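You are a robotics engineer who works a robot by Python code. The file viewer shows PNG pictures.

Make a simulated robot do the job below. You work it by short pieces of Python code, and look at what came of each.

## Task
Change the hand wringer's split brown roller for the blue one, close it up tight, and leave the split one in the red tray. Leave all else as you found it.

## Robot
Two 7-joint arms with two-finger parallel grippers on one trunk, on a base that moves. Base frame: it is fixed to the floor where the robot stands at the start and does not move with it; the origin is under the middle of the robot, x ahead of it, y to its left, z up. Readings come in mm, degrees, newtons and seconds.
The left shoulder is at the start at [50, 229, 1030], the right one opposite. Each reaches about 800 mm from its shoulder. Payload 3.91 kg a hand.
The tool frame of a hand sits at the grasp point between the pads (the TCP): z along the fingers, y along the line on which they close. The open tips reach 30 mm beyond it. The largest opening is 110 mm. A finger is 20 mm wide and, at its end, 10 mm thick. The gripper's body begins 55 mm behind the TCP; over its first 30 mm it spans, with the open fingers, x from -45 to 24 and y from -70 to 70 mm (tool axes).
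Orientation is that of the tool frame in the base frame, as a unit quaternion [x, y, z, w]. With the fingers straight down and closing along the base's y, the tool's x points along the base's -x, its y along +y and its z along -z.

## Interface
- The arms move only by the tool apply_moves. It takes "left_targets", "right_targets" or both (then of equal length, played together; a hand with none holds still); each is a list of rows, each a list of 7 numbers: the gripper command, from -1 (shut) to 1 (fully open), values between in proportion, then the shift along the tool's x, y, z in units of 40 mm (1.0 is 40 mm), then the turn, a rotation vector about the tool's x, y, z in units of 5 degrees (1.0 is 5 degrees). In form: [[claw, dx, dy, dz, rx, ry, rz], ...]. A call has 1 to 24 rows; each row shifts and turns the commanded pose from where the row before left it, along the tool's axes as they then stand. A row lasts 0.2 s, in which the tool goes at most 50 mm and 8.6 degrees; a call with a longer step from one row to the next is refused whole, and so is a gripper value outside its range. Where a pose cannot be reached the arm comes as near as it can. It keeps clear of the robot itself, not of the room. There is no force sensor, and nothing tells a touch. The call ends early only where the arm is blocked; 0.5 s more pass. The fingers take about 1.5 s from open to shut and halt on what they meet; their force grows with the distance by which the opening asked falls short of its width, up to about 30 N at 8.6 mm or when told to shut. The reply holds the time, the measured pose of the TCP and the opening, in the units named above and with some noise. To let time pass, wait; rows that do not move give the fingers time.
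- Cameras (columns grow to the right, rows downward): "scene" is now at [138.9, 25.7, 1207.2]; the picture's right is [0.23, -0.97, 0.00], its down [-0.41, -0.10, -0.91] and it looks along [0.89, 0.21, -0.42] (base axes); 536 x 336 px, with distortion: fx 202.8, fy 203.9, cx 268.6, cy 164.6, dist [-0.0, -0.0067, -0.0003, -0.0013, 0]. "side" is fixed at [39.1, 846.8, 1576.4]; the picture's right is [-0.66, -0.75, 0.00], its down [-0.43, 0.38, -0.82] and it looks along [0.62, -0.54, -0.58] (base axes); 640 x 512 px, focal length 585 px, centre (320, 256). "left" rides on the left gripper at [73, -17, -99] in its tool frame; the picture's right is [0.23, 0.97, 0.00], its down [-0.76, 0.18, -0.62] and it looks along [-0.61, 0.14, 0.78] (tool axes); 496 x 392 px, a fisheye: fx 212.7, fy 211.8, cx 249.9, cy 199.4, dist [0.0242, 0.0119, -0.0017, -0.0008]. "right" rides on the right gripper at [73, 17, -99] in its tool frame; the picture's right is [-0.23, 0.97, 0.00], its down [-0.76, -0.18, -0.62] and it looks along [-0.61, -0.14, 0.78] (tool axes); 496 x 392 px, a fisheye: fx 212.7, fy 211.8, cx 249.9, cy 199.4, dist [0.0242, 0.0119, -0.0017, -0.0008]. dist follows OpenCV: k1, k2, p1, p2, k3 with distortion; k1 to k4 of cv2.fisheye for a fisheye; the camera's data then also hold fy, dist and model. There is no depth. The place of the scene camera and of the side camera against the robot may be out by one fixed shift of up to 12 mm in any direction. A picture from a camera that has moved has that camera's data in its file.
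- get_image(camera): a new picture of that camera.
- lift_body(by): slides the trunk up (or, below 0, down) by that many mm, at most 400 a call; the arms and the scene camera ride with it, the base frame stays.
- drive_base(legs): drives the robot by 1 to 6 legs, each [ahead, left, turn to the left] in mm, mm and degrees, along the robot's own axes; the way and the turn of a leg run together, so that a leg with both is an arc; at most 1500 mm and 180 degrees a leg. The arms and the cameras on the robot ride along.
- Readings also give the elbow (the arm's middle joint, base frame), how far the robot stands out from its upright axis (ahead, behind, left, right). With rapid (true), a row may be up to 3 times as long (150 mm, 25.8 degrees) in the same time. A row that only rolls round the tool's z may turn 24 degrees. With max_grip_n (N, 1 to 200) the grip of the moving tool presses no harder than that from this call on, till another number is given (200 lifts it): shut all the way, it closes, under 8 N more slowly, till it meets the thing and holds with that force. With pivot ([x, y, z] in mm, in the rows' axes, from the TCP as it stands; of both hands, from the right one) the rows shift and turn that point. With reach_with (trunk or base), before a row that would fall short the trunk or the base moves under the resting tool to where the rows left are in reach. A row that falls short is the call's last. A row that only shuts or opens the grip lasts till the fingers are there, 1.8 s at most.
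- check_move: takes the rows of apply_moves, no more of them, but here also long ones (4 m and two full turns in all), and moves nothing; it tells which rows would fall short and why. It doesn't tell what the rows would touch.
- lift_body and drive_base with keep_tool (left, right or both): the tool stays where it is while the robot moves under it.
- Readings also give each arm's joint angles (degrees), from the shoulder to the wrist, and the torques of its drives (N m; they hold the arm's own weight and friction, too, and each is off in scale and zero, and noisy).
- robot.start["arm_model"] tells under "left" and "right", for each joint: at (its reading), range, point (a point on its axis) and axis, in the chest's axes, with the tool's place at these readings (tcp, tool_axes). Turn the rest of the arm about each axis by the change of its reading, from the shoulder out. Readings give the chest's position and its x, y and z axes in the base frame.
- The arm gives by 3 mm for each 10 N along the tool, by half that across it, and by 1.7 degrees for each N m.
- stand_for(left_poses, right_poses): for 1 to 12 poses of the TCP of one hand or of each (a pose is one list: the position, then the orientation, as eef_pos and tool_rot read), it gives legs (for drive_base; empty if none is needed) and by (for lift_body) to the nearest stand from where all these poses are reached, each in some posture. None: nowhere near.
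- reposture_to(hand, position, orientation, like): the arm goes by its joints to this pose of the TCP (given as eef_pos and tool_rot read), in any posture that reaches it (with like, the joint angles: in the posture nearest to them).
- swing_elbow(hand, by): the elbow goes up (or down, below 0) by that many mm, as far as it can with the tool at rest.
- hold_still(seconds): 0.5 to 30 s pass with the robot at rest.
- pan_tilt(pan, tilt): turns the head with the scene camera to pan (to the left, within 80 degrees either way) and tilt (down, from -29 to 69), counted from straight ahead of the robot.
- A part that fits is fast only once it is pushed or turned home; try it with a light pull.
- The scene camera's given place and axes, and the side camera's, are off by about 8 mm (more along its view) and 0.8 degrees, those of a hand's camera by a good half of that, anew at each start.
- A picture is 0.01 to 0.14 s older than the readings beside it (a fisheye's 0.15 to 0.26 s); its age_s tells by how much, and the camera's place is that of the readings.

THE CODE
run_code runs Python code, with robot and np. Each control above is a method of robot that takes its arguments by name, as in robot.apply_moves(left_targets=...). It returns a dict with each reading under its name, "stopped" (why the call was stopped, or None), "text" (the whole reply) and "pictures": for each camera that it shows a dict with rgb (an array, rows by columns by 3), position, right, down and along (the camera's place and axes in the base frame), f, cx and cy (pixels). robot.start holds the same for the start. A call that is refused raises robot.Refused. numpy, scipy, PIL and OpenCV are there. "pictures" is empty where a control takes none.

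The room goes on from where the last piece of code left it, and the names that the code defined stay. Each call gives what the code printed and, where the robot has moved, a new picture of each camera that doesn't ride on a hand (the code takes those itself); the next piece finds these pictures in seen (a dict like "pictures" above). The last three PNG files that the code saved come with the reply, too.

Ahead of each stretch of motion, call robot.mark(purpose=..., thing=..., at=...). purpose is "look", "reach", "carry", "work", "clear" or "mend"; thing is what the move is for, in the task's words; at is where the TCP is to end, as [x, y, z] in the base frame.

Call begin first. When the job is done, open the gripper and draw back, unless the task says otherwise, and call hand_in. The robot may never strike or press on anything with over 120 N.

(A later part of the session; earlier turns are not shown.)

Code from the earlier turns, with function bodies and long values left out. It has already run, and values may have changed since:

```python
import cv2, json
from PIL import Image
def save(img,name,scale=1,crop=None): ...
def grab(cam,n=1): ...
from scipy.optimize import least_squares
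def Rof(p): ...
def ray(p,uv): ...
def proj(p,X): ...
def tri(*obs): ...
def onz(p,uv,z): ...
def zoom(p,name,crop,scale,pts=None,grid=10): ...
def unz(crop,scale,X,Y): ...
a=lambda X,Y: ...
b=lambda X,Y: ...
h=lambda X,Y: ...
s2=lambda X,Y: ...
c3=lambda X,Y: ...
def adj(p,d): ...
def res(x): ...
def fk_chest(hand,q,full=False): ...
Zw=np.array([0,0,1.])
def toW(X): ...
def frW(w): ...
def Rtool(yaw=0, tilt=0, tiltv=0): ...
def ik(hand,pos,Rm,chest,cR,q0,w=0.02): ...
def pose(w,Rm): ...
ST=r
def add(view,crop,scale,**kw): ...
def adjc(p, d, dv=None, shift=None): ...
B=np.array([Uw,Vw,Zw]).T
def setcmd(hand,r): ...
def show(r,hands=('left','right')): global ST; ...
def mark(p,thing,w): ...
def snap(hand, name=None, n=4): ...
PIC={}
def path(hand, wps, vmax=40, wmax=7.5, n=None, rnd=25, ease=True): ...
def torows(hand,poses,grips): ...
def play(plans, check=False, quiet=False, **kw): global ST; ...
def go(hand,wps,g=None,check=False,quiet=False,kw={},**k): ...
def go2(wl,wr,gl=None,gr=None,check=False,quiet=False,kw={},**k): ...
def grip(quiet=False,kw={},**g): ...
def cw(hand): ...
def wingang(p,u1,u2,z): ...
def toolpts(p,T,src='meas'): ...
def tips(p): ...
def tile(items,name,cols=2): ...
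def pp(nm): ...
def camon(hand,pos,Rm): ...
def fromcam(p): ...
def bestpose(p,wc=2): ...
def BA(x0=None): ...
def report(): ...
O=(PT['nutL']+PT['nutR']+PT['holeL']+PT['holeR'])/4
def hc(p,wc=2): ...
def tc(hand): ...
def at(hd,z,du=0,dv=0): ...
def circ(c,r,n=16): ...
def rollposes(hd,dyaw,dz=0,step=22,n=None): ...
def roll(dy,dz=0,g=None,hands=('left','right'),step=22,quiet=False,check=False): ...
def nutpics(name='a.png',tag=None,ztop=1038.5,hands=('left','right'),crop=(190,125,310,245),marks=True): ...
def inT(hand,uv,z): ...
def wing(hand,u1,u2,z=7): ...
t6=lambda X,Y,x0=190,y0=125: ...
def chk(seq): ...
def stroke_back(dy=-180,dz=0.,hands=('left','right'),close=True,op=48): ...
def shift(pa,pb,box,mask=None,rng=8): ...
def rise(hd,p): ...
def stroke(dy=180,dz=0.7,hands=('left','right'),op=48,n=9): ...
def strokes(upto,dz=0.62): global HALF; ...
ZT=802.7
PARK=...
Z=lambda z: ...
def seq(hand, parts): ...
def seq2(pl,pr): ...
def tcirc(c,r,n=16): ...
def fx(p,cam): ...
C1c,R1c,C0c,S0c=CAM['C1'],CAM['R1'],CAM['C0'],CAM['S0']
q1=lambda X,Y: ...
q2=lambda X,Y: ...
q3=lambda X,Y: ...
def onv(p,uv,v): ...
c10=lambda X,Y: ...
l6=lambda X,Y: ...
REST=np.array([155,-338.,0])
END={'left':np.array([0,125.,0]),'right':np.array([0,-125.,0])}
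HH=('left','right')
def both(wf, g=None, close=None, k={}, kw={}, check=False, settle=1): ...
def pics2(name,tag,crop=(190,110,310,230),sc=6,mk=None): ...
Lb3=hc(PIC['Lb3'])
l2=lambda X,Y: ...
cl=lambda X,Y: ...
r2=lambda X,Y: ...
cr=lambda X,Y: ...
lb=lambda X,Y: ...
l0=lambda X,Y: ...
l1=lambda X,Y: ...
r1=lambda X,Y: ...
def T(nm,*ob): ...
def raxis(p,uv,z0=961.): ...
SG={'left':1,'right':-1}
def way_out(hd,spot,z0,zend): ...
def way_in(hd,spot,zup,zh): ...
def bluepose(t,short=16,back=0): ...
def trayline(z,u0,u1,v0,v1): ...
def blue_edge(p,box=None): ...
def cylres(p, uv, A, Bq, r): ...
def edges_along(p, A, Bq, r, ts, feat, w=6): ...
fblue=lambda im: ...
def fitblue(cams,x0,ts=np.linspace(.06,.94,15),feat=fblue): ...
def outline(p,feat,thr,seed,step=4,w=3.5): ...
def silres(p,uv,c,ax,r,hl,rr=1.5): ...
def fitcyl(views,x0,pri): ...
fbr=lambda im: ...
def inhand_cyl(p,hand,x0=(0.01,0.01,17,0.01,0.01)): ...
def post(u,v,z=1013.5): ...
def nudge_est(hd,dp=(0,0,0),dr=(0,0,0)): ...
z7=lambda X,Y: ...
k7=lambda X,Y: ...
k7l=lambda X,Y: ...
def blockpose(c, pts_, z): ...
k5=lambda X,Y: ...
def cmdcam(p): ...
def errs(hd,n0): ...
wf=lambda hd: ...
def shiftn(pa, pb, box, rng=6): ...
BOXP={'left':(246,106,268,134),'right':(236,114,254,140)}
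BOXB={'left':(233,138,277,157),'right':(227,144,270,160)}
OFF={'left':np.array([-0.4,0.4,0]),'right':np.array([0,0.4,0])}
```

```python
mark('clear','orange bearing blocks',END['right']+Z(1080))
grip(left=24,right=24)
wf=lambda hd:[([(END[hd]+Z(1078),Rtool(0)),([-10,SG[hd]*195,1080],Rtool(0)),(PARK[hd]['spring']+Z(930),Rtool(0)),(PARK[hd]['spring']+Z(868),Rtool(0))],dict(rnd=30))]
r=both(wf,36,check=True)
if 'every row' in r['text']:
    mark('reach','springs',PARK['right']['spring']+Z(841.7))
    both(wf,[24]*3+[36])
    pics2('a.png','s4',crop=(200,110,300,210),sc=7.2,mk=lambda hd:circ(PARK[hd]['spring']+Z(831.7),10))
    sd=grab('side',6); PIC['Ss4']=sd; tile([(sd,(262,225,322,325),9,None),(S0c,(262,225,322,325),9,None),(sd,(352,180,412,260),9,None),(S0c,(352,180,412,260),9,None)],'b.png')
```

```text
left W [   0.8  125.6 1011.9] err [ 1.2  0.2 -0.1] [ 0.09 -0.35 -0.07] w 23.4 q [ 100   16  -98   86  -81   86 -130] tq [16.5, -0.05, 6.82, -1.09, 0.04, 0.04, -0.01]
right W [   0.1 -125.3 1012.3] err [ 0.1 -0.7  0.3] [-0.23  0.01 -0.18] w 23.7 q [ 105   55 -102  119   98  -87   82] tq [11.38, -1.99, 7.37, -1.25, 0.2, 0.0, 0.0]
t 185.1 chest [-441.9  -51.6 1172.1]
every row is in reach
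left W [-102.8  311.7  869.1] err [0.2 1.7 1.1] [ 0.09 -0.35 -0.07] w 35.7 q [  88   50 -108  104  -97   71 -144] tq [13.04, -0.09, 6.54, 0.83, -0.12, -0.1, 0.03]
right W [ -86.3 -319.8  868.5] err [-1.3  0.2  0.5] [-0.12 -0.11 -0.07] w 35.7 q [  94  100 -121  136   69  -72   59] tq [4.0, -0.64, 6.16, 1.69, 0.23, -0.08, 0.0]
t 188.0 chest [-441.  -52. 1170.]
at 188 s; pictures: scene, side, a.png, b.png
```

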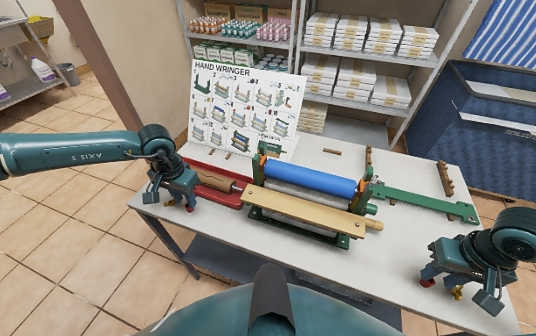

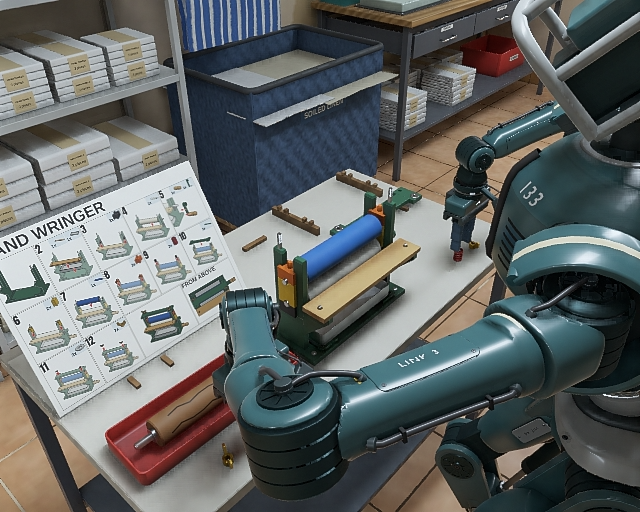

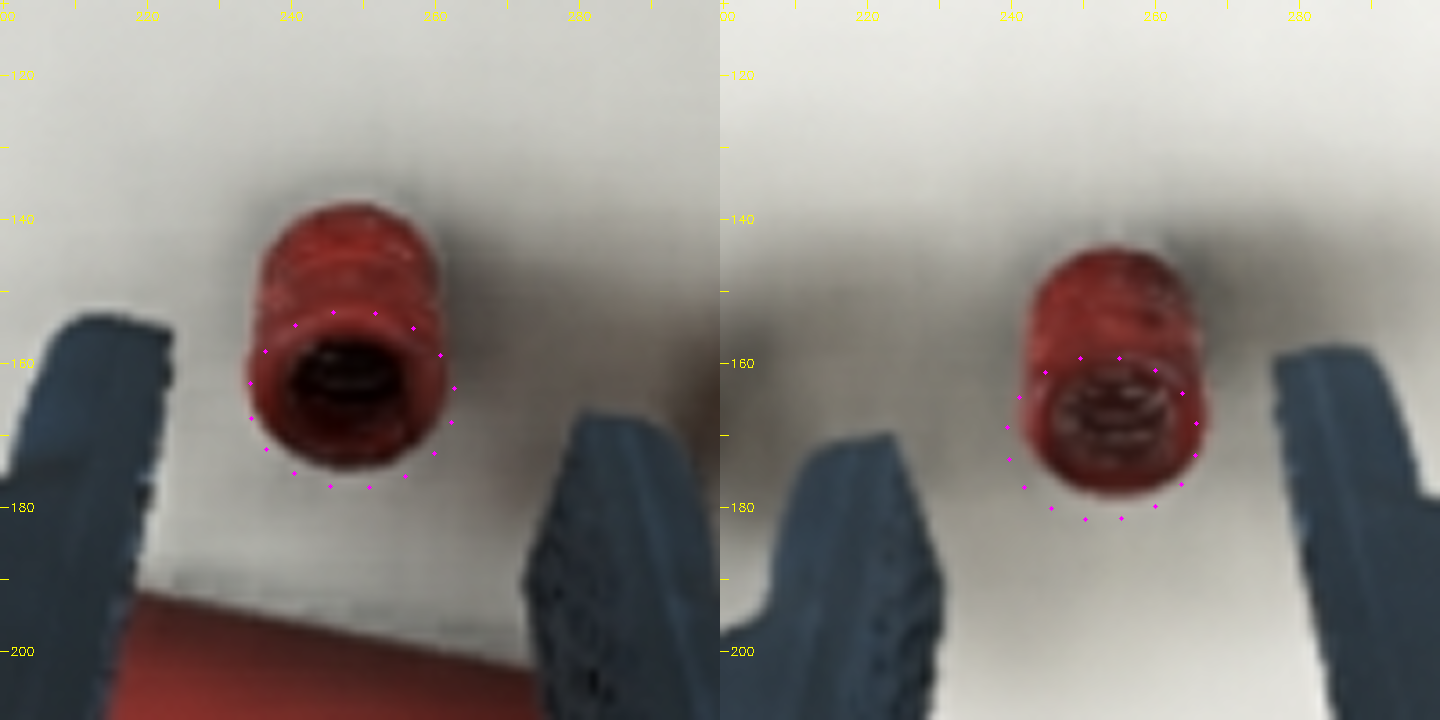

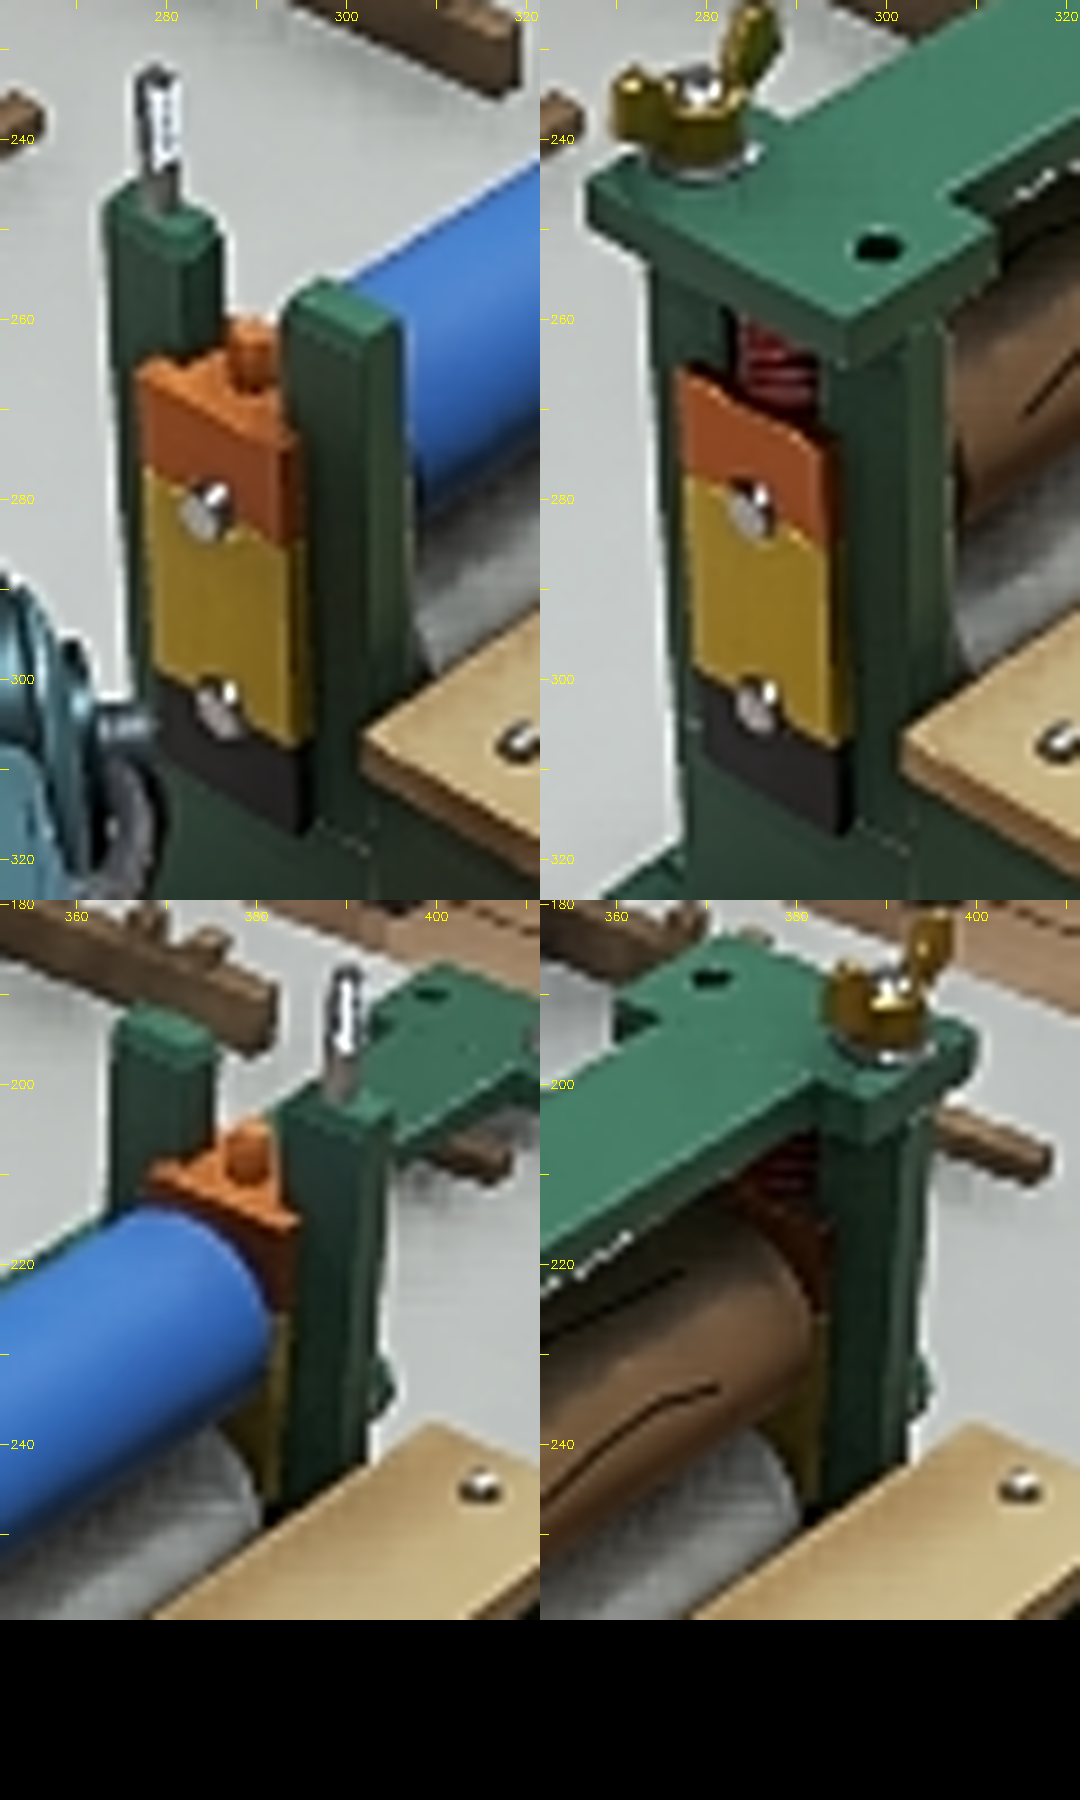

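```python
fred=lambda im:np.ascontiguousarray((im[...,0]-im[...,1])/(im.sum(2)+20)*300+np.clip(90-im.mean(2),0,None))
def fitspring(c,seed,zb,x0,ymax=200):
    e=outline(c,fred,35,seed,step=2,w=2.5); e=e[(e[:,1]<ymax)]
    f=lambda x:np.r_[silres(c,e,frW([x[0],x[1],zb+x[2]/2]),Zw,x[3],x[2]/2,rr=1.5)/.3]
    s=least_squares(f,[x0[0],x0[1],28,9.8],loss='cauchy',diff_step=1e-5); print('u,v,h,r',np.round(s.x,2),np.median(np.abs(s.fun)).round(2),len(e)); return s.x,e
it=[]
for hd,sd_ in(('left',(248,146)),('right',(254,152))):
    k=hd[0].upper(); p=PIC[k+'s4']; print(toW(p['meas'][0]),toW(fromcam(p)[0]))
    x,e=fitspring(hc(p,wc=1),sd_,ZT,PARK[hd]['spring'],185); fitspring(cmdcam(p),sd_,ZT,PARK[hd]['spring'],185); it.append((p,(220,125,280,185),10,e))
    p=PIC[k+'s3']; fitspring(hc(p),(sd_[0],165),ZT,PARK[hd]['spring'],205)
tile(it,'a.png')
```

```text
[-102.8  311.7  869.1] [-102.6  311.3  869.2]
u,v,h,r [-102.4  309.9   26.1    9.9] 0.42 48
u,v,h,r [-103.2  308.8   26.1    9.9] 0.43 48
u,v,h,r [-102.   310.5   26.2   10. ] 0.45 65
[ -86.3 -319.8  868.5] [ -87.8 -319.3  867.2]
u,v,h,r [ -85.6 -318.3   26.9    9.5] 0.37 45
u,v,h,r [ -84.2 -318.6   27.     9.5] 0.36 45
u,v,h,r [ -85.  -319.5   26.5    9.9] 0.41 60
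at 188 s; pictures: a.png
```

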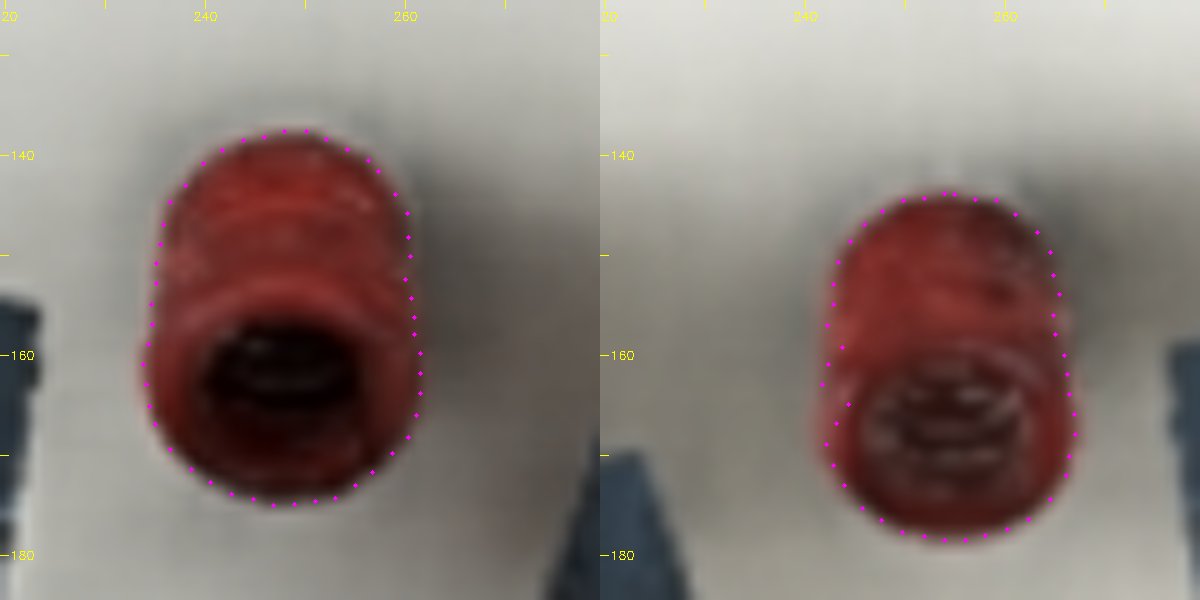

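```python
nudge_est('left',(0.4,0.7,0.3),(0.08,-0.2,0))
SP={'left':np.array([-102.3,310.1,0]),'right':np.array([-84.8,-319,0])}
both(lambda hd:[([(SP[hd]+Z(841.7),Rtool(0))],dict(vmax=12))],36,close=0)
pics2('a.png','s5',crop=(190,120,310,240))
wf=lambda hd:[([(SP[hd]+Z(930),Rtool(0)),([-5,SG[hd]*195,1080],Rtool(0)),(END[hd]+Z(1080),Rtool(0)),(END[hd]+Z(1062),Rtool(0))],dict(rnd=30,vmax=36))]
r=both(wf,0,check=True)
if 'every row' in r['text'] and all(18<ST[hd+'_width']<21 for hd in HH):
    mark('carry','springs',END['right']+Z(1023))
    both(wf,0)
    pics2('a.png','s6',crop=(200,105,300,205),sc=7.2)
    tile([(PIC['Ls2'],(200,105,300,205),7.2,None),(PIC['Rs2'],(200,105,300,205),7.2,None)],'b.png')
    for hd in HH:
        k=hd[0].upper(); b0=BOXP[hd]; print(hd,'post',shiftn(PIC[k+'s2'],PIC[k+'s6'],(b0[0],b0[1]+4,b0[2],b0[3]+6)),'spring',shiftn(PIC[k+'s2'],PIC[k+'s6'],(240,172,262,202)),toW(fromcam(PIC[k+'s6'])[0]),toW(fromcam(PIC[k+'s2'])[0]))
```

```text
left W [-101.3  311.5  841.2] err [ 1.   1.4 -0.5] [-0.21  0.24 -0.07] w 19.7 q [  85   48 -109  102  -98   69 -144] tq [13.44, -0.19, 6.53, 0.77, -0.02, -0.04, 0.0]
right W [ -85.2 -318.7  842.2] err [-0.4  0.3  0.5] [-0.12 -0.11 -0.18] w 19.8 q [  91   96 -124  133   66  -67   61] tq [3.96, 0.05, 5.64, 1.79, 0.19, -0.03, -0.01]
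t 189.9 chest [-440.9  -51.9 1170. ]
every row is in reach
left W [   1.5  126.3 1061.4] err [ 1.5  1.3 -0.6] [-0.21  0.24  0.05] w 19.7 q [ 104   15  -94   83  -76   91 -132] tq [15.97, -0.27, 6.73, -1.5, -0.09, -0.06, 0.04]
right W [  -1.6 -125.1 1062.8] err [-1.6 -0.1  0.8] [-0.12 -0.11 -0.18] w 19.8 q [108  55 -95 118 104 -94  82] tq [11.29, -1.44, 7.23, -1.59, 0.19, 0.04, 0.01]
t 193.0 chest [-440.9  -51.9 1169.9]
left post (array([ 0.4, -4. ]), 0.92) spring (array([0.5, 0.4]), 0.91) [   1.5  124.5 1061.6] [  -1.5  124.7 1062.4]
right post (array([2.8, 0.4]), 0.85) spring (array([0.2, 0. ]), 0.98) [  -2.5 -125.6 1061.8] [  -0.9 -123.5 1061.3]
at 193 s; pictures: scene, side, a.png, b.png
```

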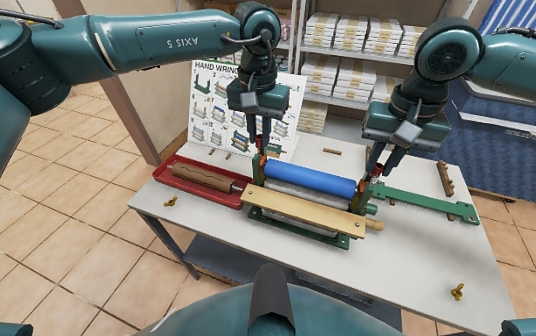

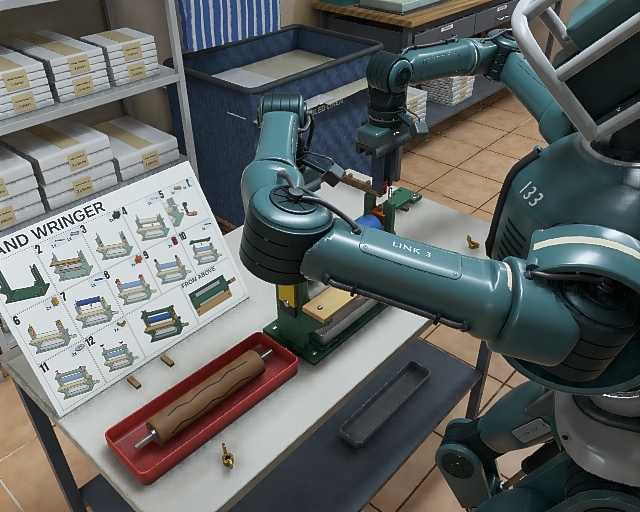

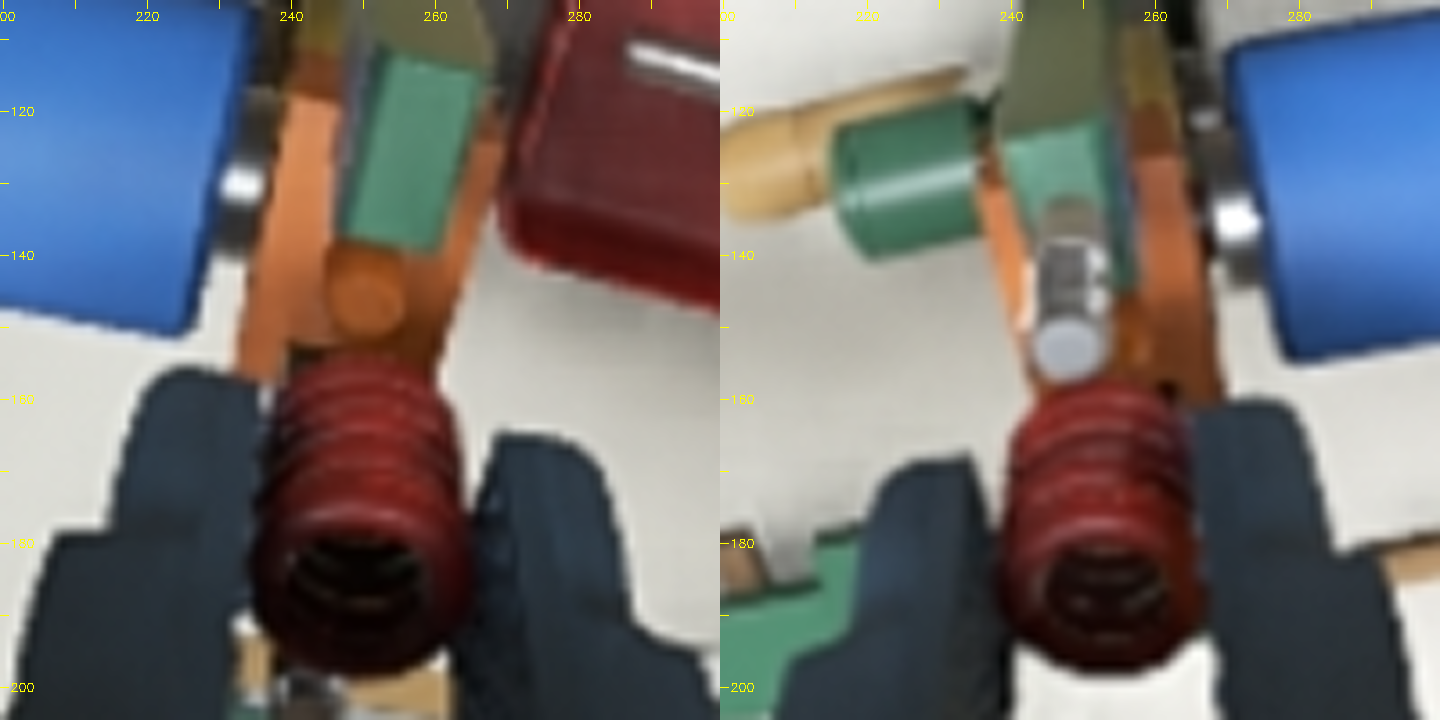

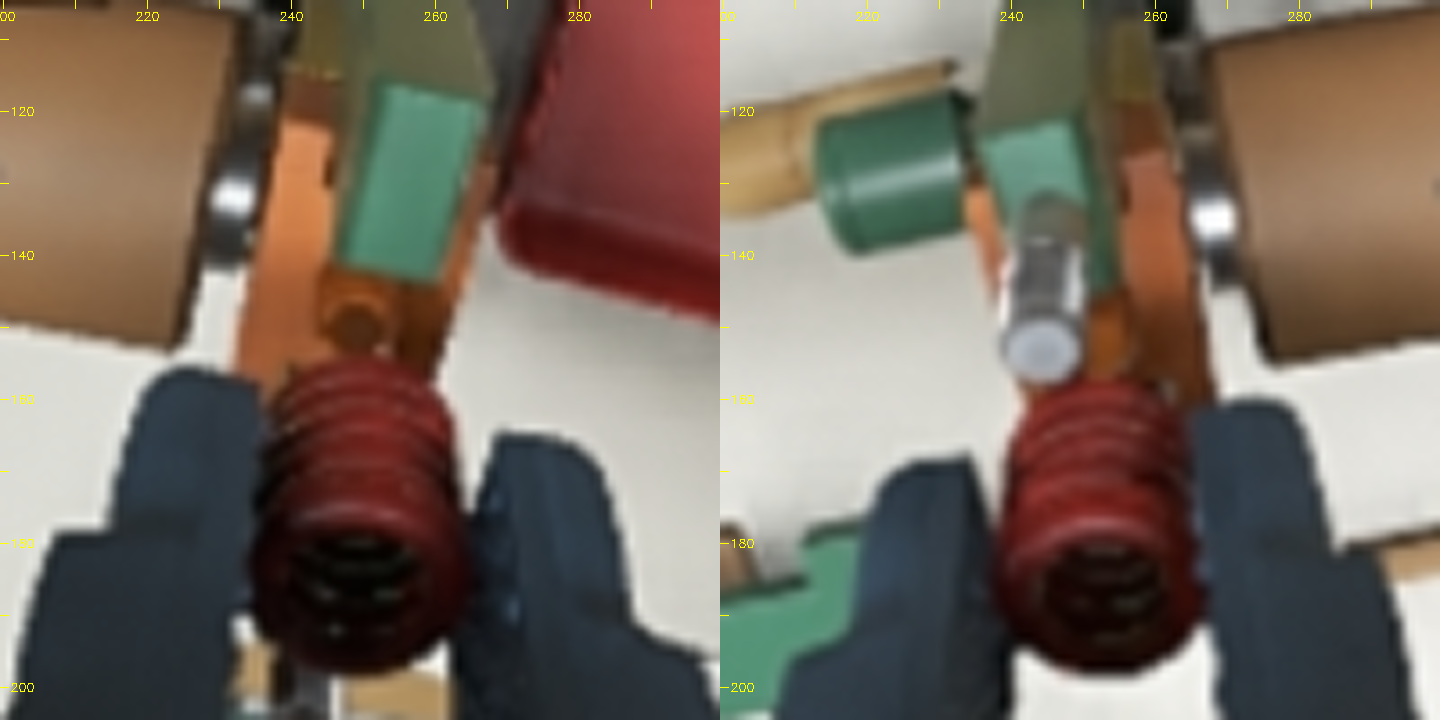

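```python
s6=lambda X,Y:unz((200,105),7.2,X%720,Y)
print('peg in tool',inT('left',s6(366,303),65.3),'before',inT('left',s6(356,327),66.5))
nudge_est('left',(1.4,0.3,0),(-0.1,0.25,0)); nudge_est('right',(-1.0,-0.3,0))
both(lambda hd:[([(END[hd]+Z(1056),Rtool(0)),(END[hd]+Z(1038),Rtool(0))],dict(vmax=9))],0)
pics2('a.png','s7',crop=(200,115,300,215),sc=7.2)
def postpose(hd,p):
    pass
for hd in HH: print(hd,toW(fromcam(PIC[hd[0].upper()+'s7'])[0]))
it=[]
for hd in HH:
    p=PIC[hd[0].upper()+'s7']; c=cmdcam(p); it.append((p,(225,115,285,175),12,proj(c,[frW([-23+a_*9.7,SG[hd]*125+b_*4.7,1013.5]) for a_ in(-1,1) for b_ in(-1,1)])))
for hd in HH:
    p=PIC[hd[0].upper()+'s1']; c=hc(p); it.append((p,(225,120,285,180),12,proj(c,[frW([-23+a_*9.7,SG[hd]*125+b_*4.7,1013.5]) for a_ in(-1,1) for b_ in(-1,1)])))
tile(it,'a.png')
```

```text
peg in tool [ 2.2  0.2 65.3] before [-1.6 -0.1 66.5]
left W [  -0.9  125.3 1036.7] err [-0.9  0.3 -1.3] [ 0.1  -0.24  0.05] w 19.7 q [ 102   16  -96   85  -79   88 -130] tq [16.15, 0.13, 6.76, -1.15, -0.06, -0.04, 0.02]
right W [   0.5 -125.6 1038.8] err [ 0.5 -0.6  0.8] [-0.12 -0.11 -0.07] w 19.8 q [106  55 -98 118 100 -91  82] tq [11.36, -1.26, 7.21, -1.29, 0.15, 0.07, 0.0]
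t 194.2 chest [-440.6  -52.3 1169.7]
left [  -1.2  124.5 1037.1]
right [   0.3 -124.4 1036.4]
at 194 s; pictures: scene, side, a.png
```

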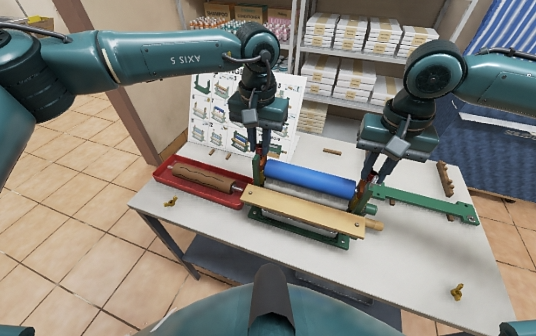

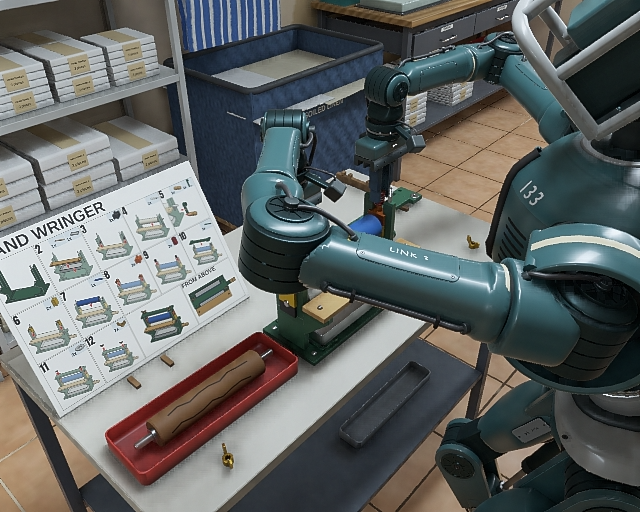

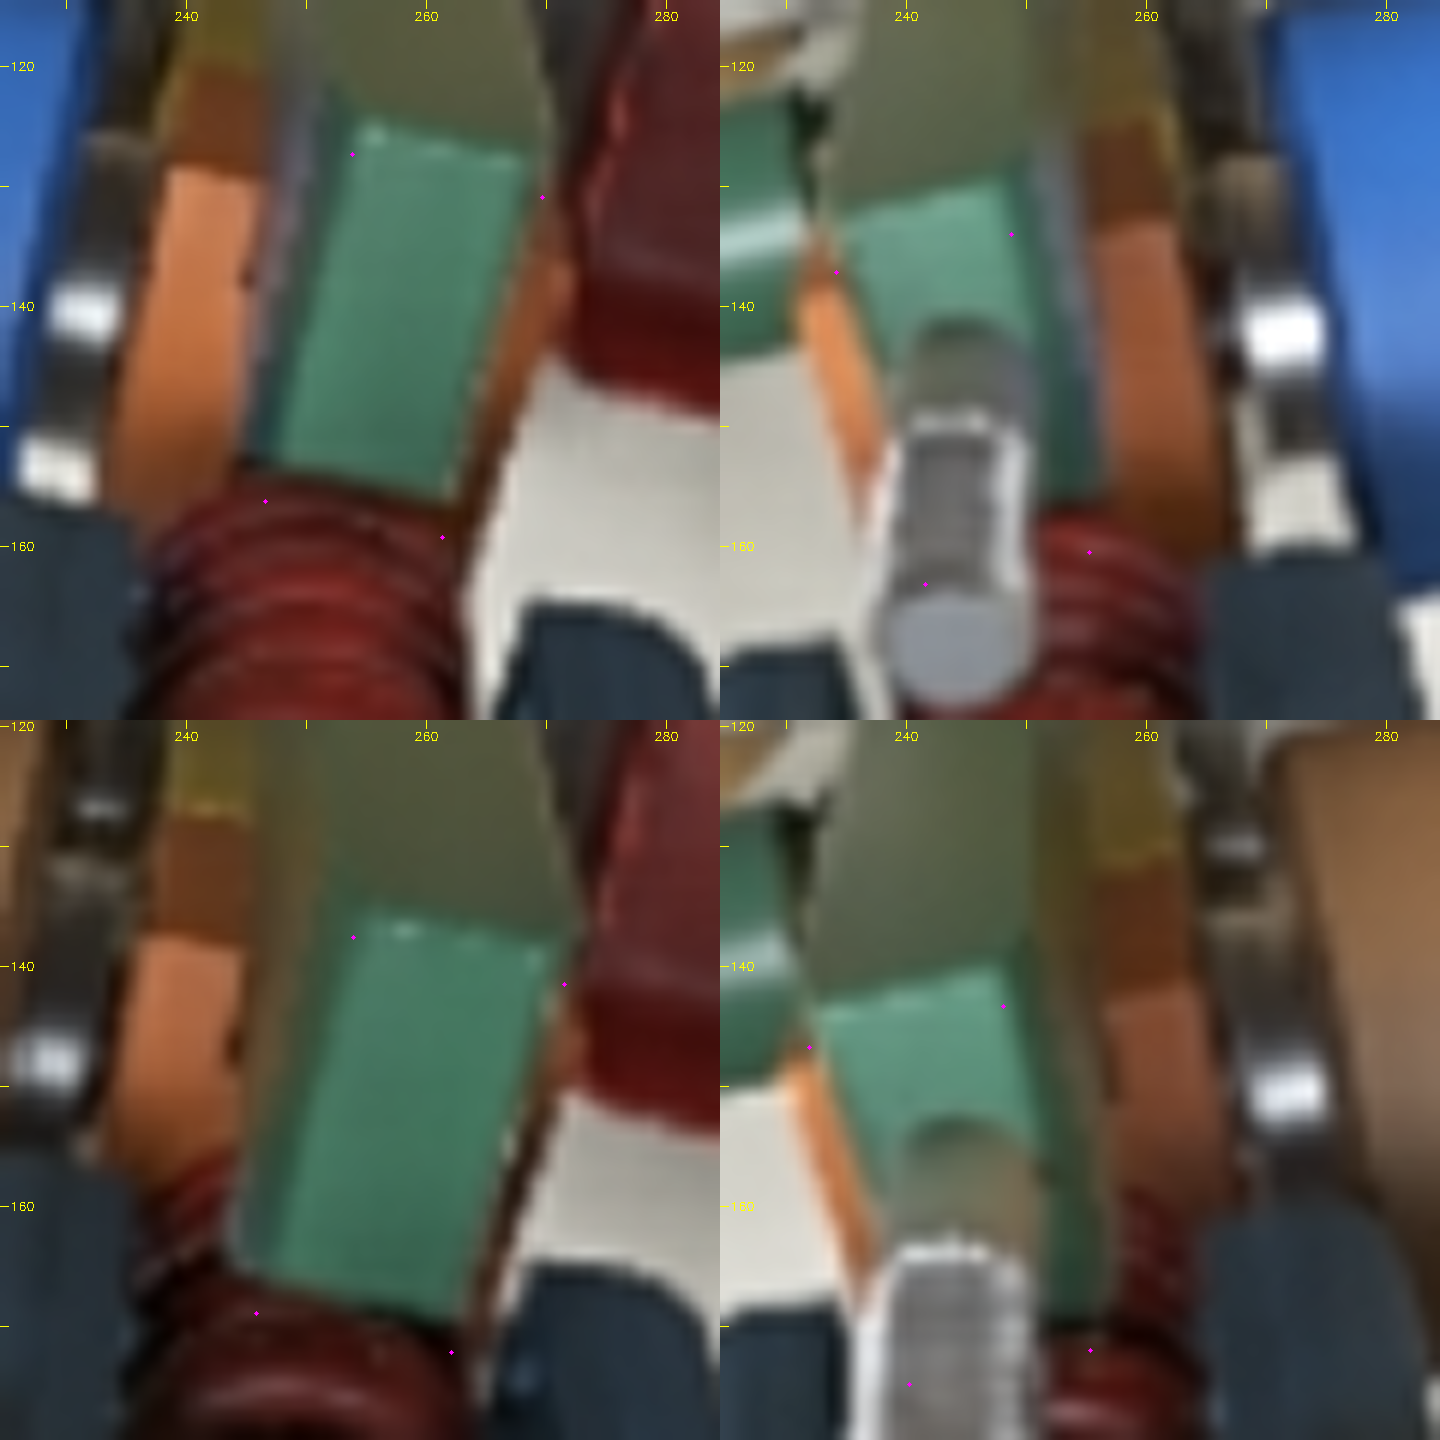

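```python
both(lambda hd:[([(END[hd]+Z(1022.3),Rtool(0))],dict(vmax=5))],0)
pics2('a.png','s8',crop=(190,110,310,230))
for hd in HH:
    k=hd[0].upper(); print(hd,'spring in hand',shiftn(PIC[k+'s6'],PIC[k+'s8'],(252,178,264,202)),'vs start',shiftn(PIC[k+'s1'],PIC[k+'s8'],(246,128,272,160) if hd=='left' else (230,134,254,160)),toW(fromcam(PIC[k+'s8'])[0]))
```

```text
left W [  -0.8  124.5 1022.2] err [-0.8 -0.5 -0.1] [-0.01 -0.23  0.05] w 19.7 q [ 100   16  -96   86  -80   87 -130] tq [15.81, -0.02, 6.48, -1.48, -0.02, 0.07, 0.0]
right W [   1.8 -124.9 1023.1] err [1.8 0.1 0.8] [ 0.    0.   -0.07] w 19.8 q [104  56 -98 119  99 -89  82] tq [10.24, -1.79, 6.58, -1.27, 0.07, -0.26, 0.08]
t 195.7 chest [-441.   -52.3 1169.8]
left spring in hand (array([0.1, 0.2]), 0.88) vs start (array([0.6, 1.6]), 0.95) [  -1.9  123.4 1022.9]
right spring in hand (array([0.4, 6.6]), 0.54) vs start (array([ 0.4, -1.1]), 0.91) [   0.3 -125.2 1021.6]
at 196 s; pictures: scene, side, a.png
```

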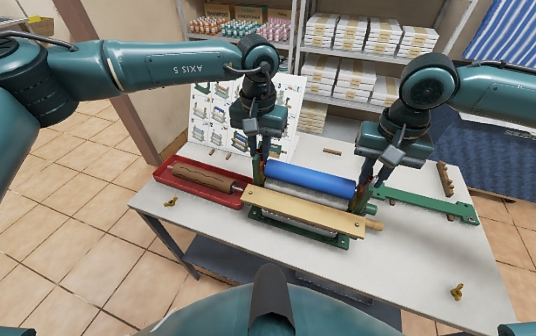

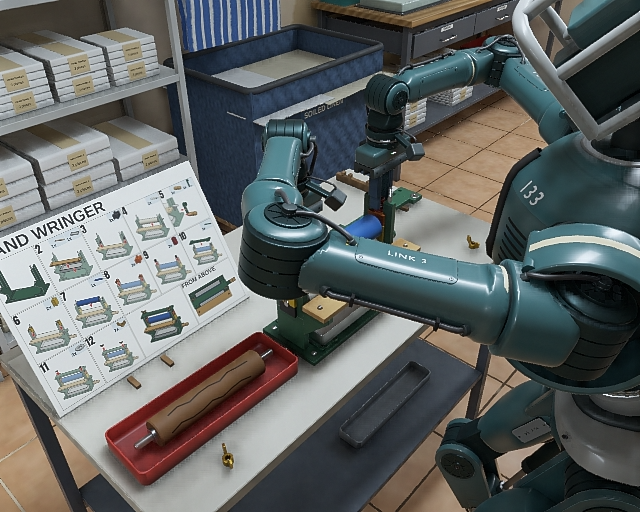

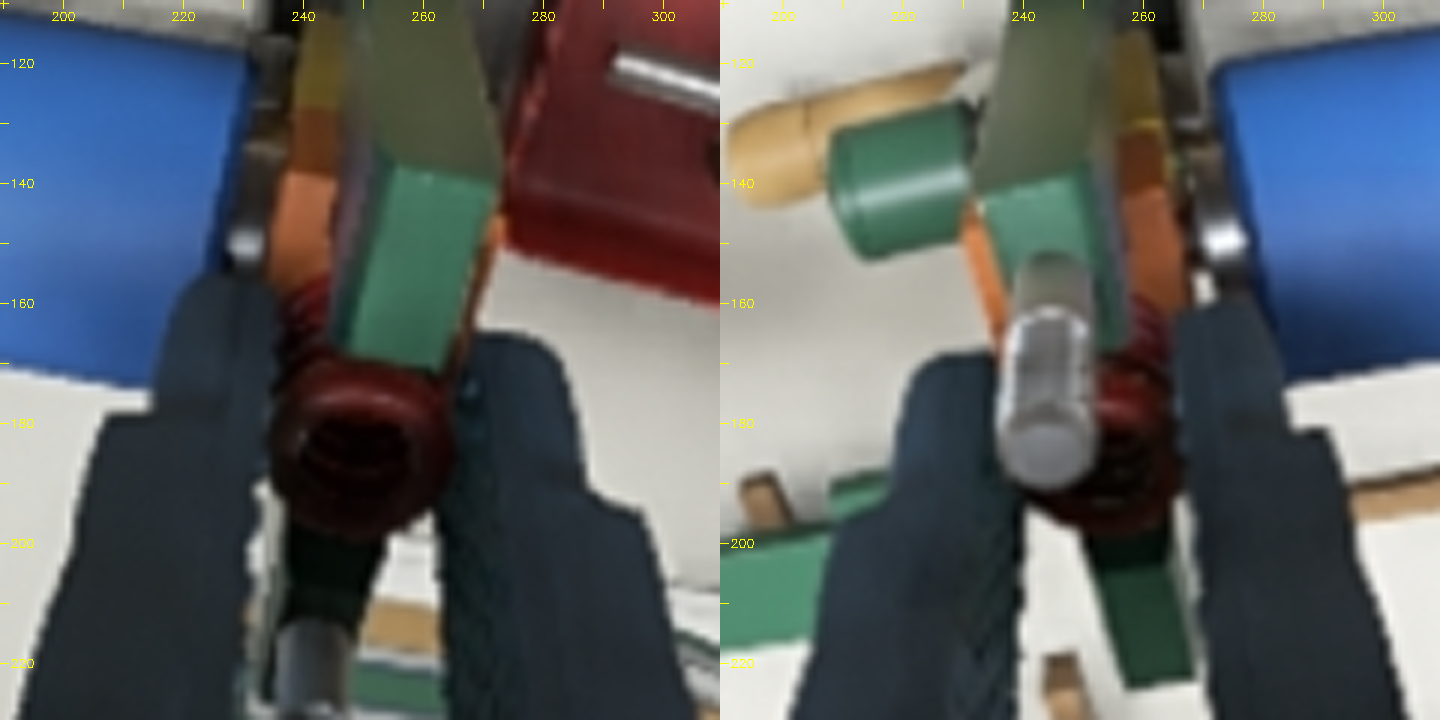

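```python
mark('clear','springs',END['right']+Z(1085))
grip(left=36,right=36)
pl=[([(END['left']+Z(1085),Rtool(0)),([0,225,1110],Rtool(0))],dict(rnd=20))]
pr=[([(END['right']+Z(1085),Rtool(0)),([30,-220,1090],Rtool(12)),([125,-330,965],Rtool(35))],{})]
ol,orr=seq2(pl,pr)
g=[36]*3+[62]*(len(orr)-3)
r=play({'left':(ol,40),'right':(orr,g)},check=True)
if 'every row' in r['text']:
    mark('reach','top bar',REST+Z(838.3))
    play({'left':(ol,[36]*3+[40]*(len(ol)-3)),'right':(orr,g)})
    p=snap('right','Rb7',6); save(p['rgb'],'a.png',2.5)
    p=snap('left','Lb7',6); zoom(p,'b.png',(90,60,230,200),7)
```

```text
left W [  -2.   125.4 1020.8] err [-2.   0.4 -1.5] [-0.01 -0.23  0.05] w 35.7 q [ 100   16  -97   86  -80   87 -130] tq [16.05, -0.11, 6.95, -1.06, -0.06, -0.06, -0.01]
right W [   0.4 -124.5 1022.5] err [0.4 0.5 0.2] [ 0.01  0.11 -0.07] w 35.9 q [104  56 -98 119  98 -89  82] tq [11.74, -1.97, 7.5, -1.34, 0.2, -0.01, 0.01]
t 196.4 chest [-440.7  -52.3 1169.6]
every row is in reach
left W [  -0.6  225.3 1110.9] err [-0.6  0.3  0.9] [-0.01 -0.23  0.05] w 39.9 q [ 108   26  -93   82  -75   97 -144] tq [16.51, -1.18, 6.38, -1.64, -0.03, 0.0, 0.02]
right W [ 124.2 -331.6  965.6] err [-0.8 -1.6  0.6] [ 0.14 -0.08 -0.11] w 61.6 q [  97   75 -101   93   92  -85    2] tq [10.62, -1.31, 7.93, -0.56, 0.09, 0.07, 0.02]
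t 199.0 chest [-441.5  -52.6 1171.8]
at 199 s; pictures: scene, side, a.png, b.png
```

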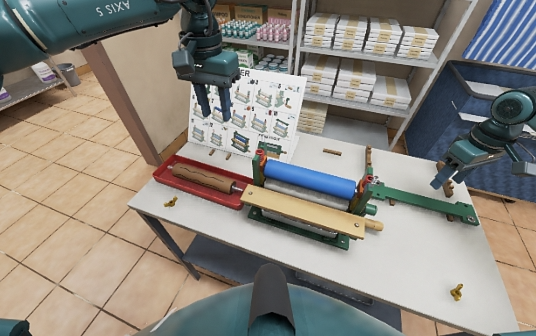

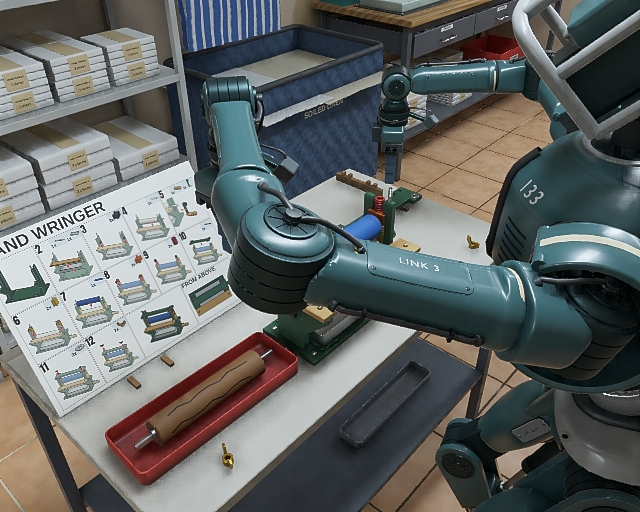

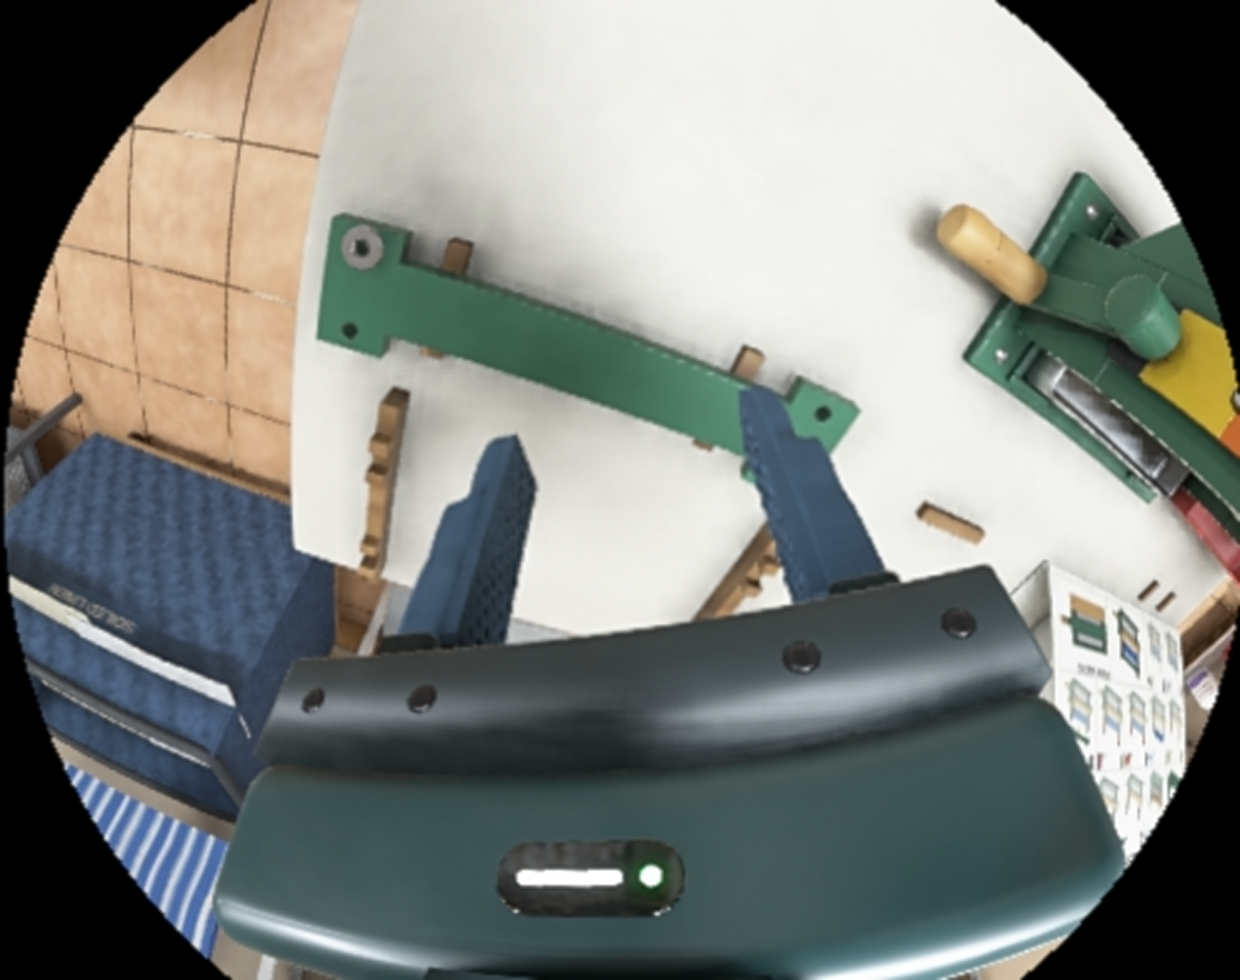

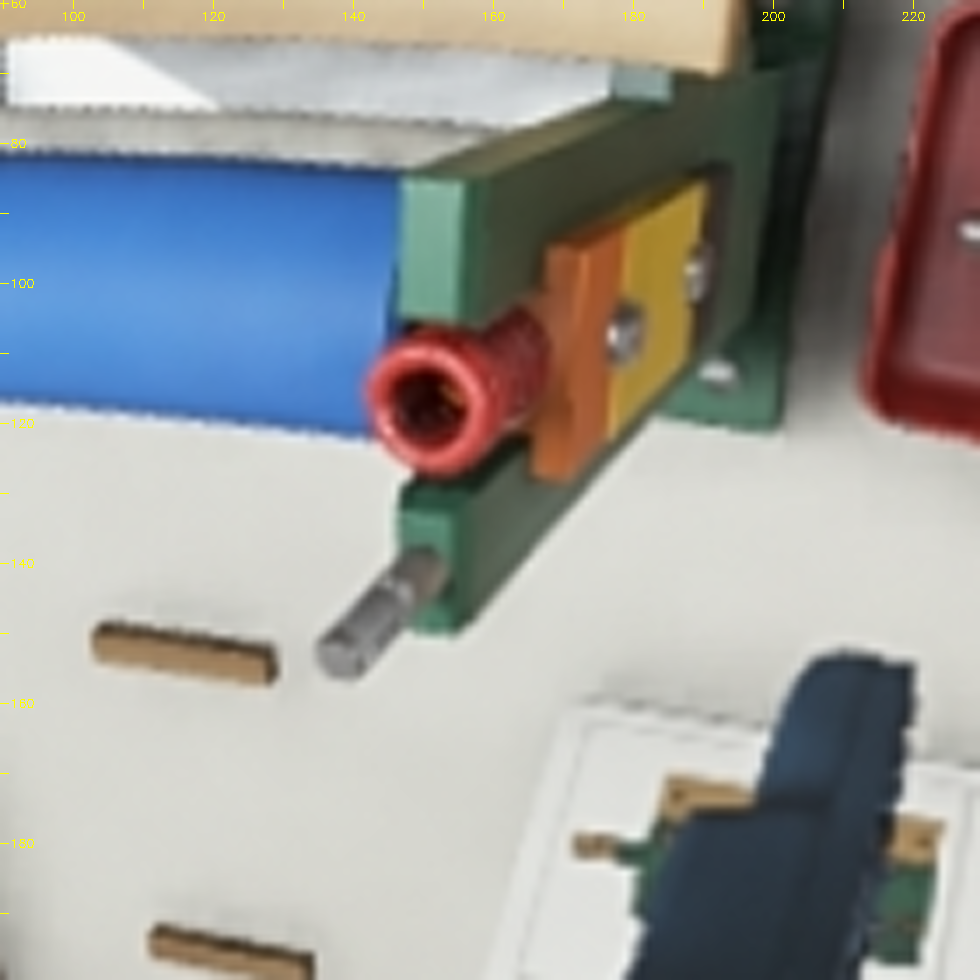

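```python
def rect(c,z,cu,cv_,hu,hv,s=12,marks=None):
    # top view: picture up = +u, picture left = +v
    uu,vv=np.meshgrid(cu+hu-(np.arange(2*hu*s)+.5)/s,cv_+hv-(np.arange(2*hv*s)+.5)/s,indexing='ij')
    X=O+np.stack([uu,vv,np.full_like(uu,z)],-1).reshape(-1,3)@B.T; uv=proj(c,X).reshape(*uu.shape,2).astype(np.float32)
    im=cv2.remap(c['rgb'],uv[...,0],uv[...,1],cv2.INTER_CUBIC)
    for u,v,r in marks or []:
        cv2.circle(im,(int(round(((cv_+hv-v)*s-.5)*16)),int(round(((cu+hu-u)*s-.5)*16))),int(r*s*16),(255,0,255),1,cv2.LINE_AA,4)
    return im
def hcat(ims,name):
    H=max(i.shape[0] for i in ims); Image.fromarray(np.hstack([np.pad(i,((0,H-i.shape[0]),(0,6),(0,0))) for i in ims])).save(name)
Rb7=hc(PIC['Rb7']); 
def barmarks(cu,cv_,s): return [(cu+a_*23,cv_+s*125,4.5) for a_ in(-1,1)]+[(cu+a_*33.5,cv_+s*v,.4) for a_ in(-1,1) for v in(105,144)]
hcat([rect(Rb7,823,155,-338-125,42,26,10,barmarks(155,-338,-1)),rect(Rb7,825,155,-338-125,42,26,10,barmarks(155,-338,-1)+[(132,-463,10.5)]),rect(Rb7,823,155,-338+125,42,26,10,barmarks(155,-338,1))],'a.png')
Rr0=hc(PIC['Rr0b'])
hcat([rect(Rr0,823,155,-338+125,42,26,10,barmarks(155,-338,1)),rect(Rr0,825,155,-338+125,42,26,10,barmarks(155,-338,1)+[(178,-213,10.5)]),rect(Lb3,1057,0,125,42,26,10,barmarks(0,0,1)+[(23,125,10.5)])],'b.png')
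```

```text
at 199 s; pictures: a.png, b.png
```

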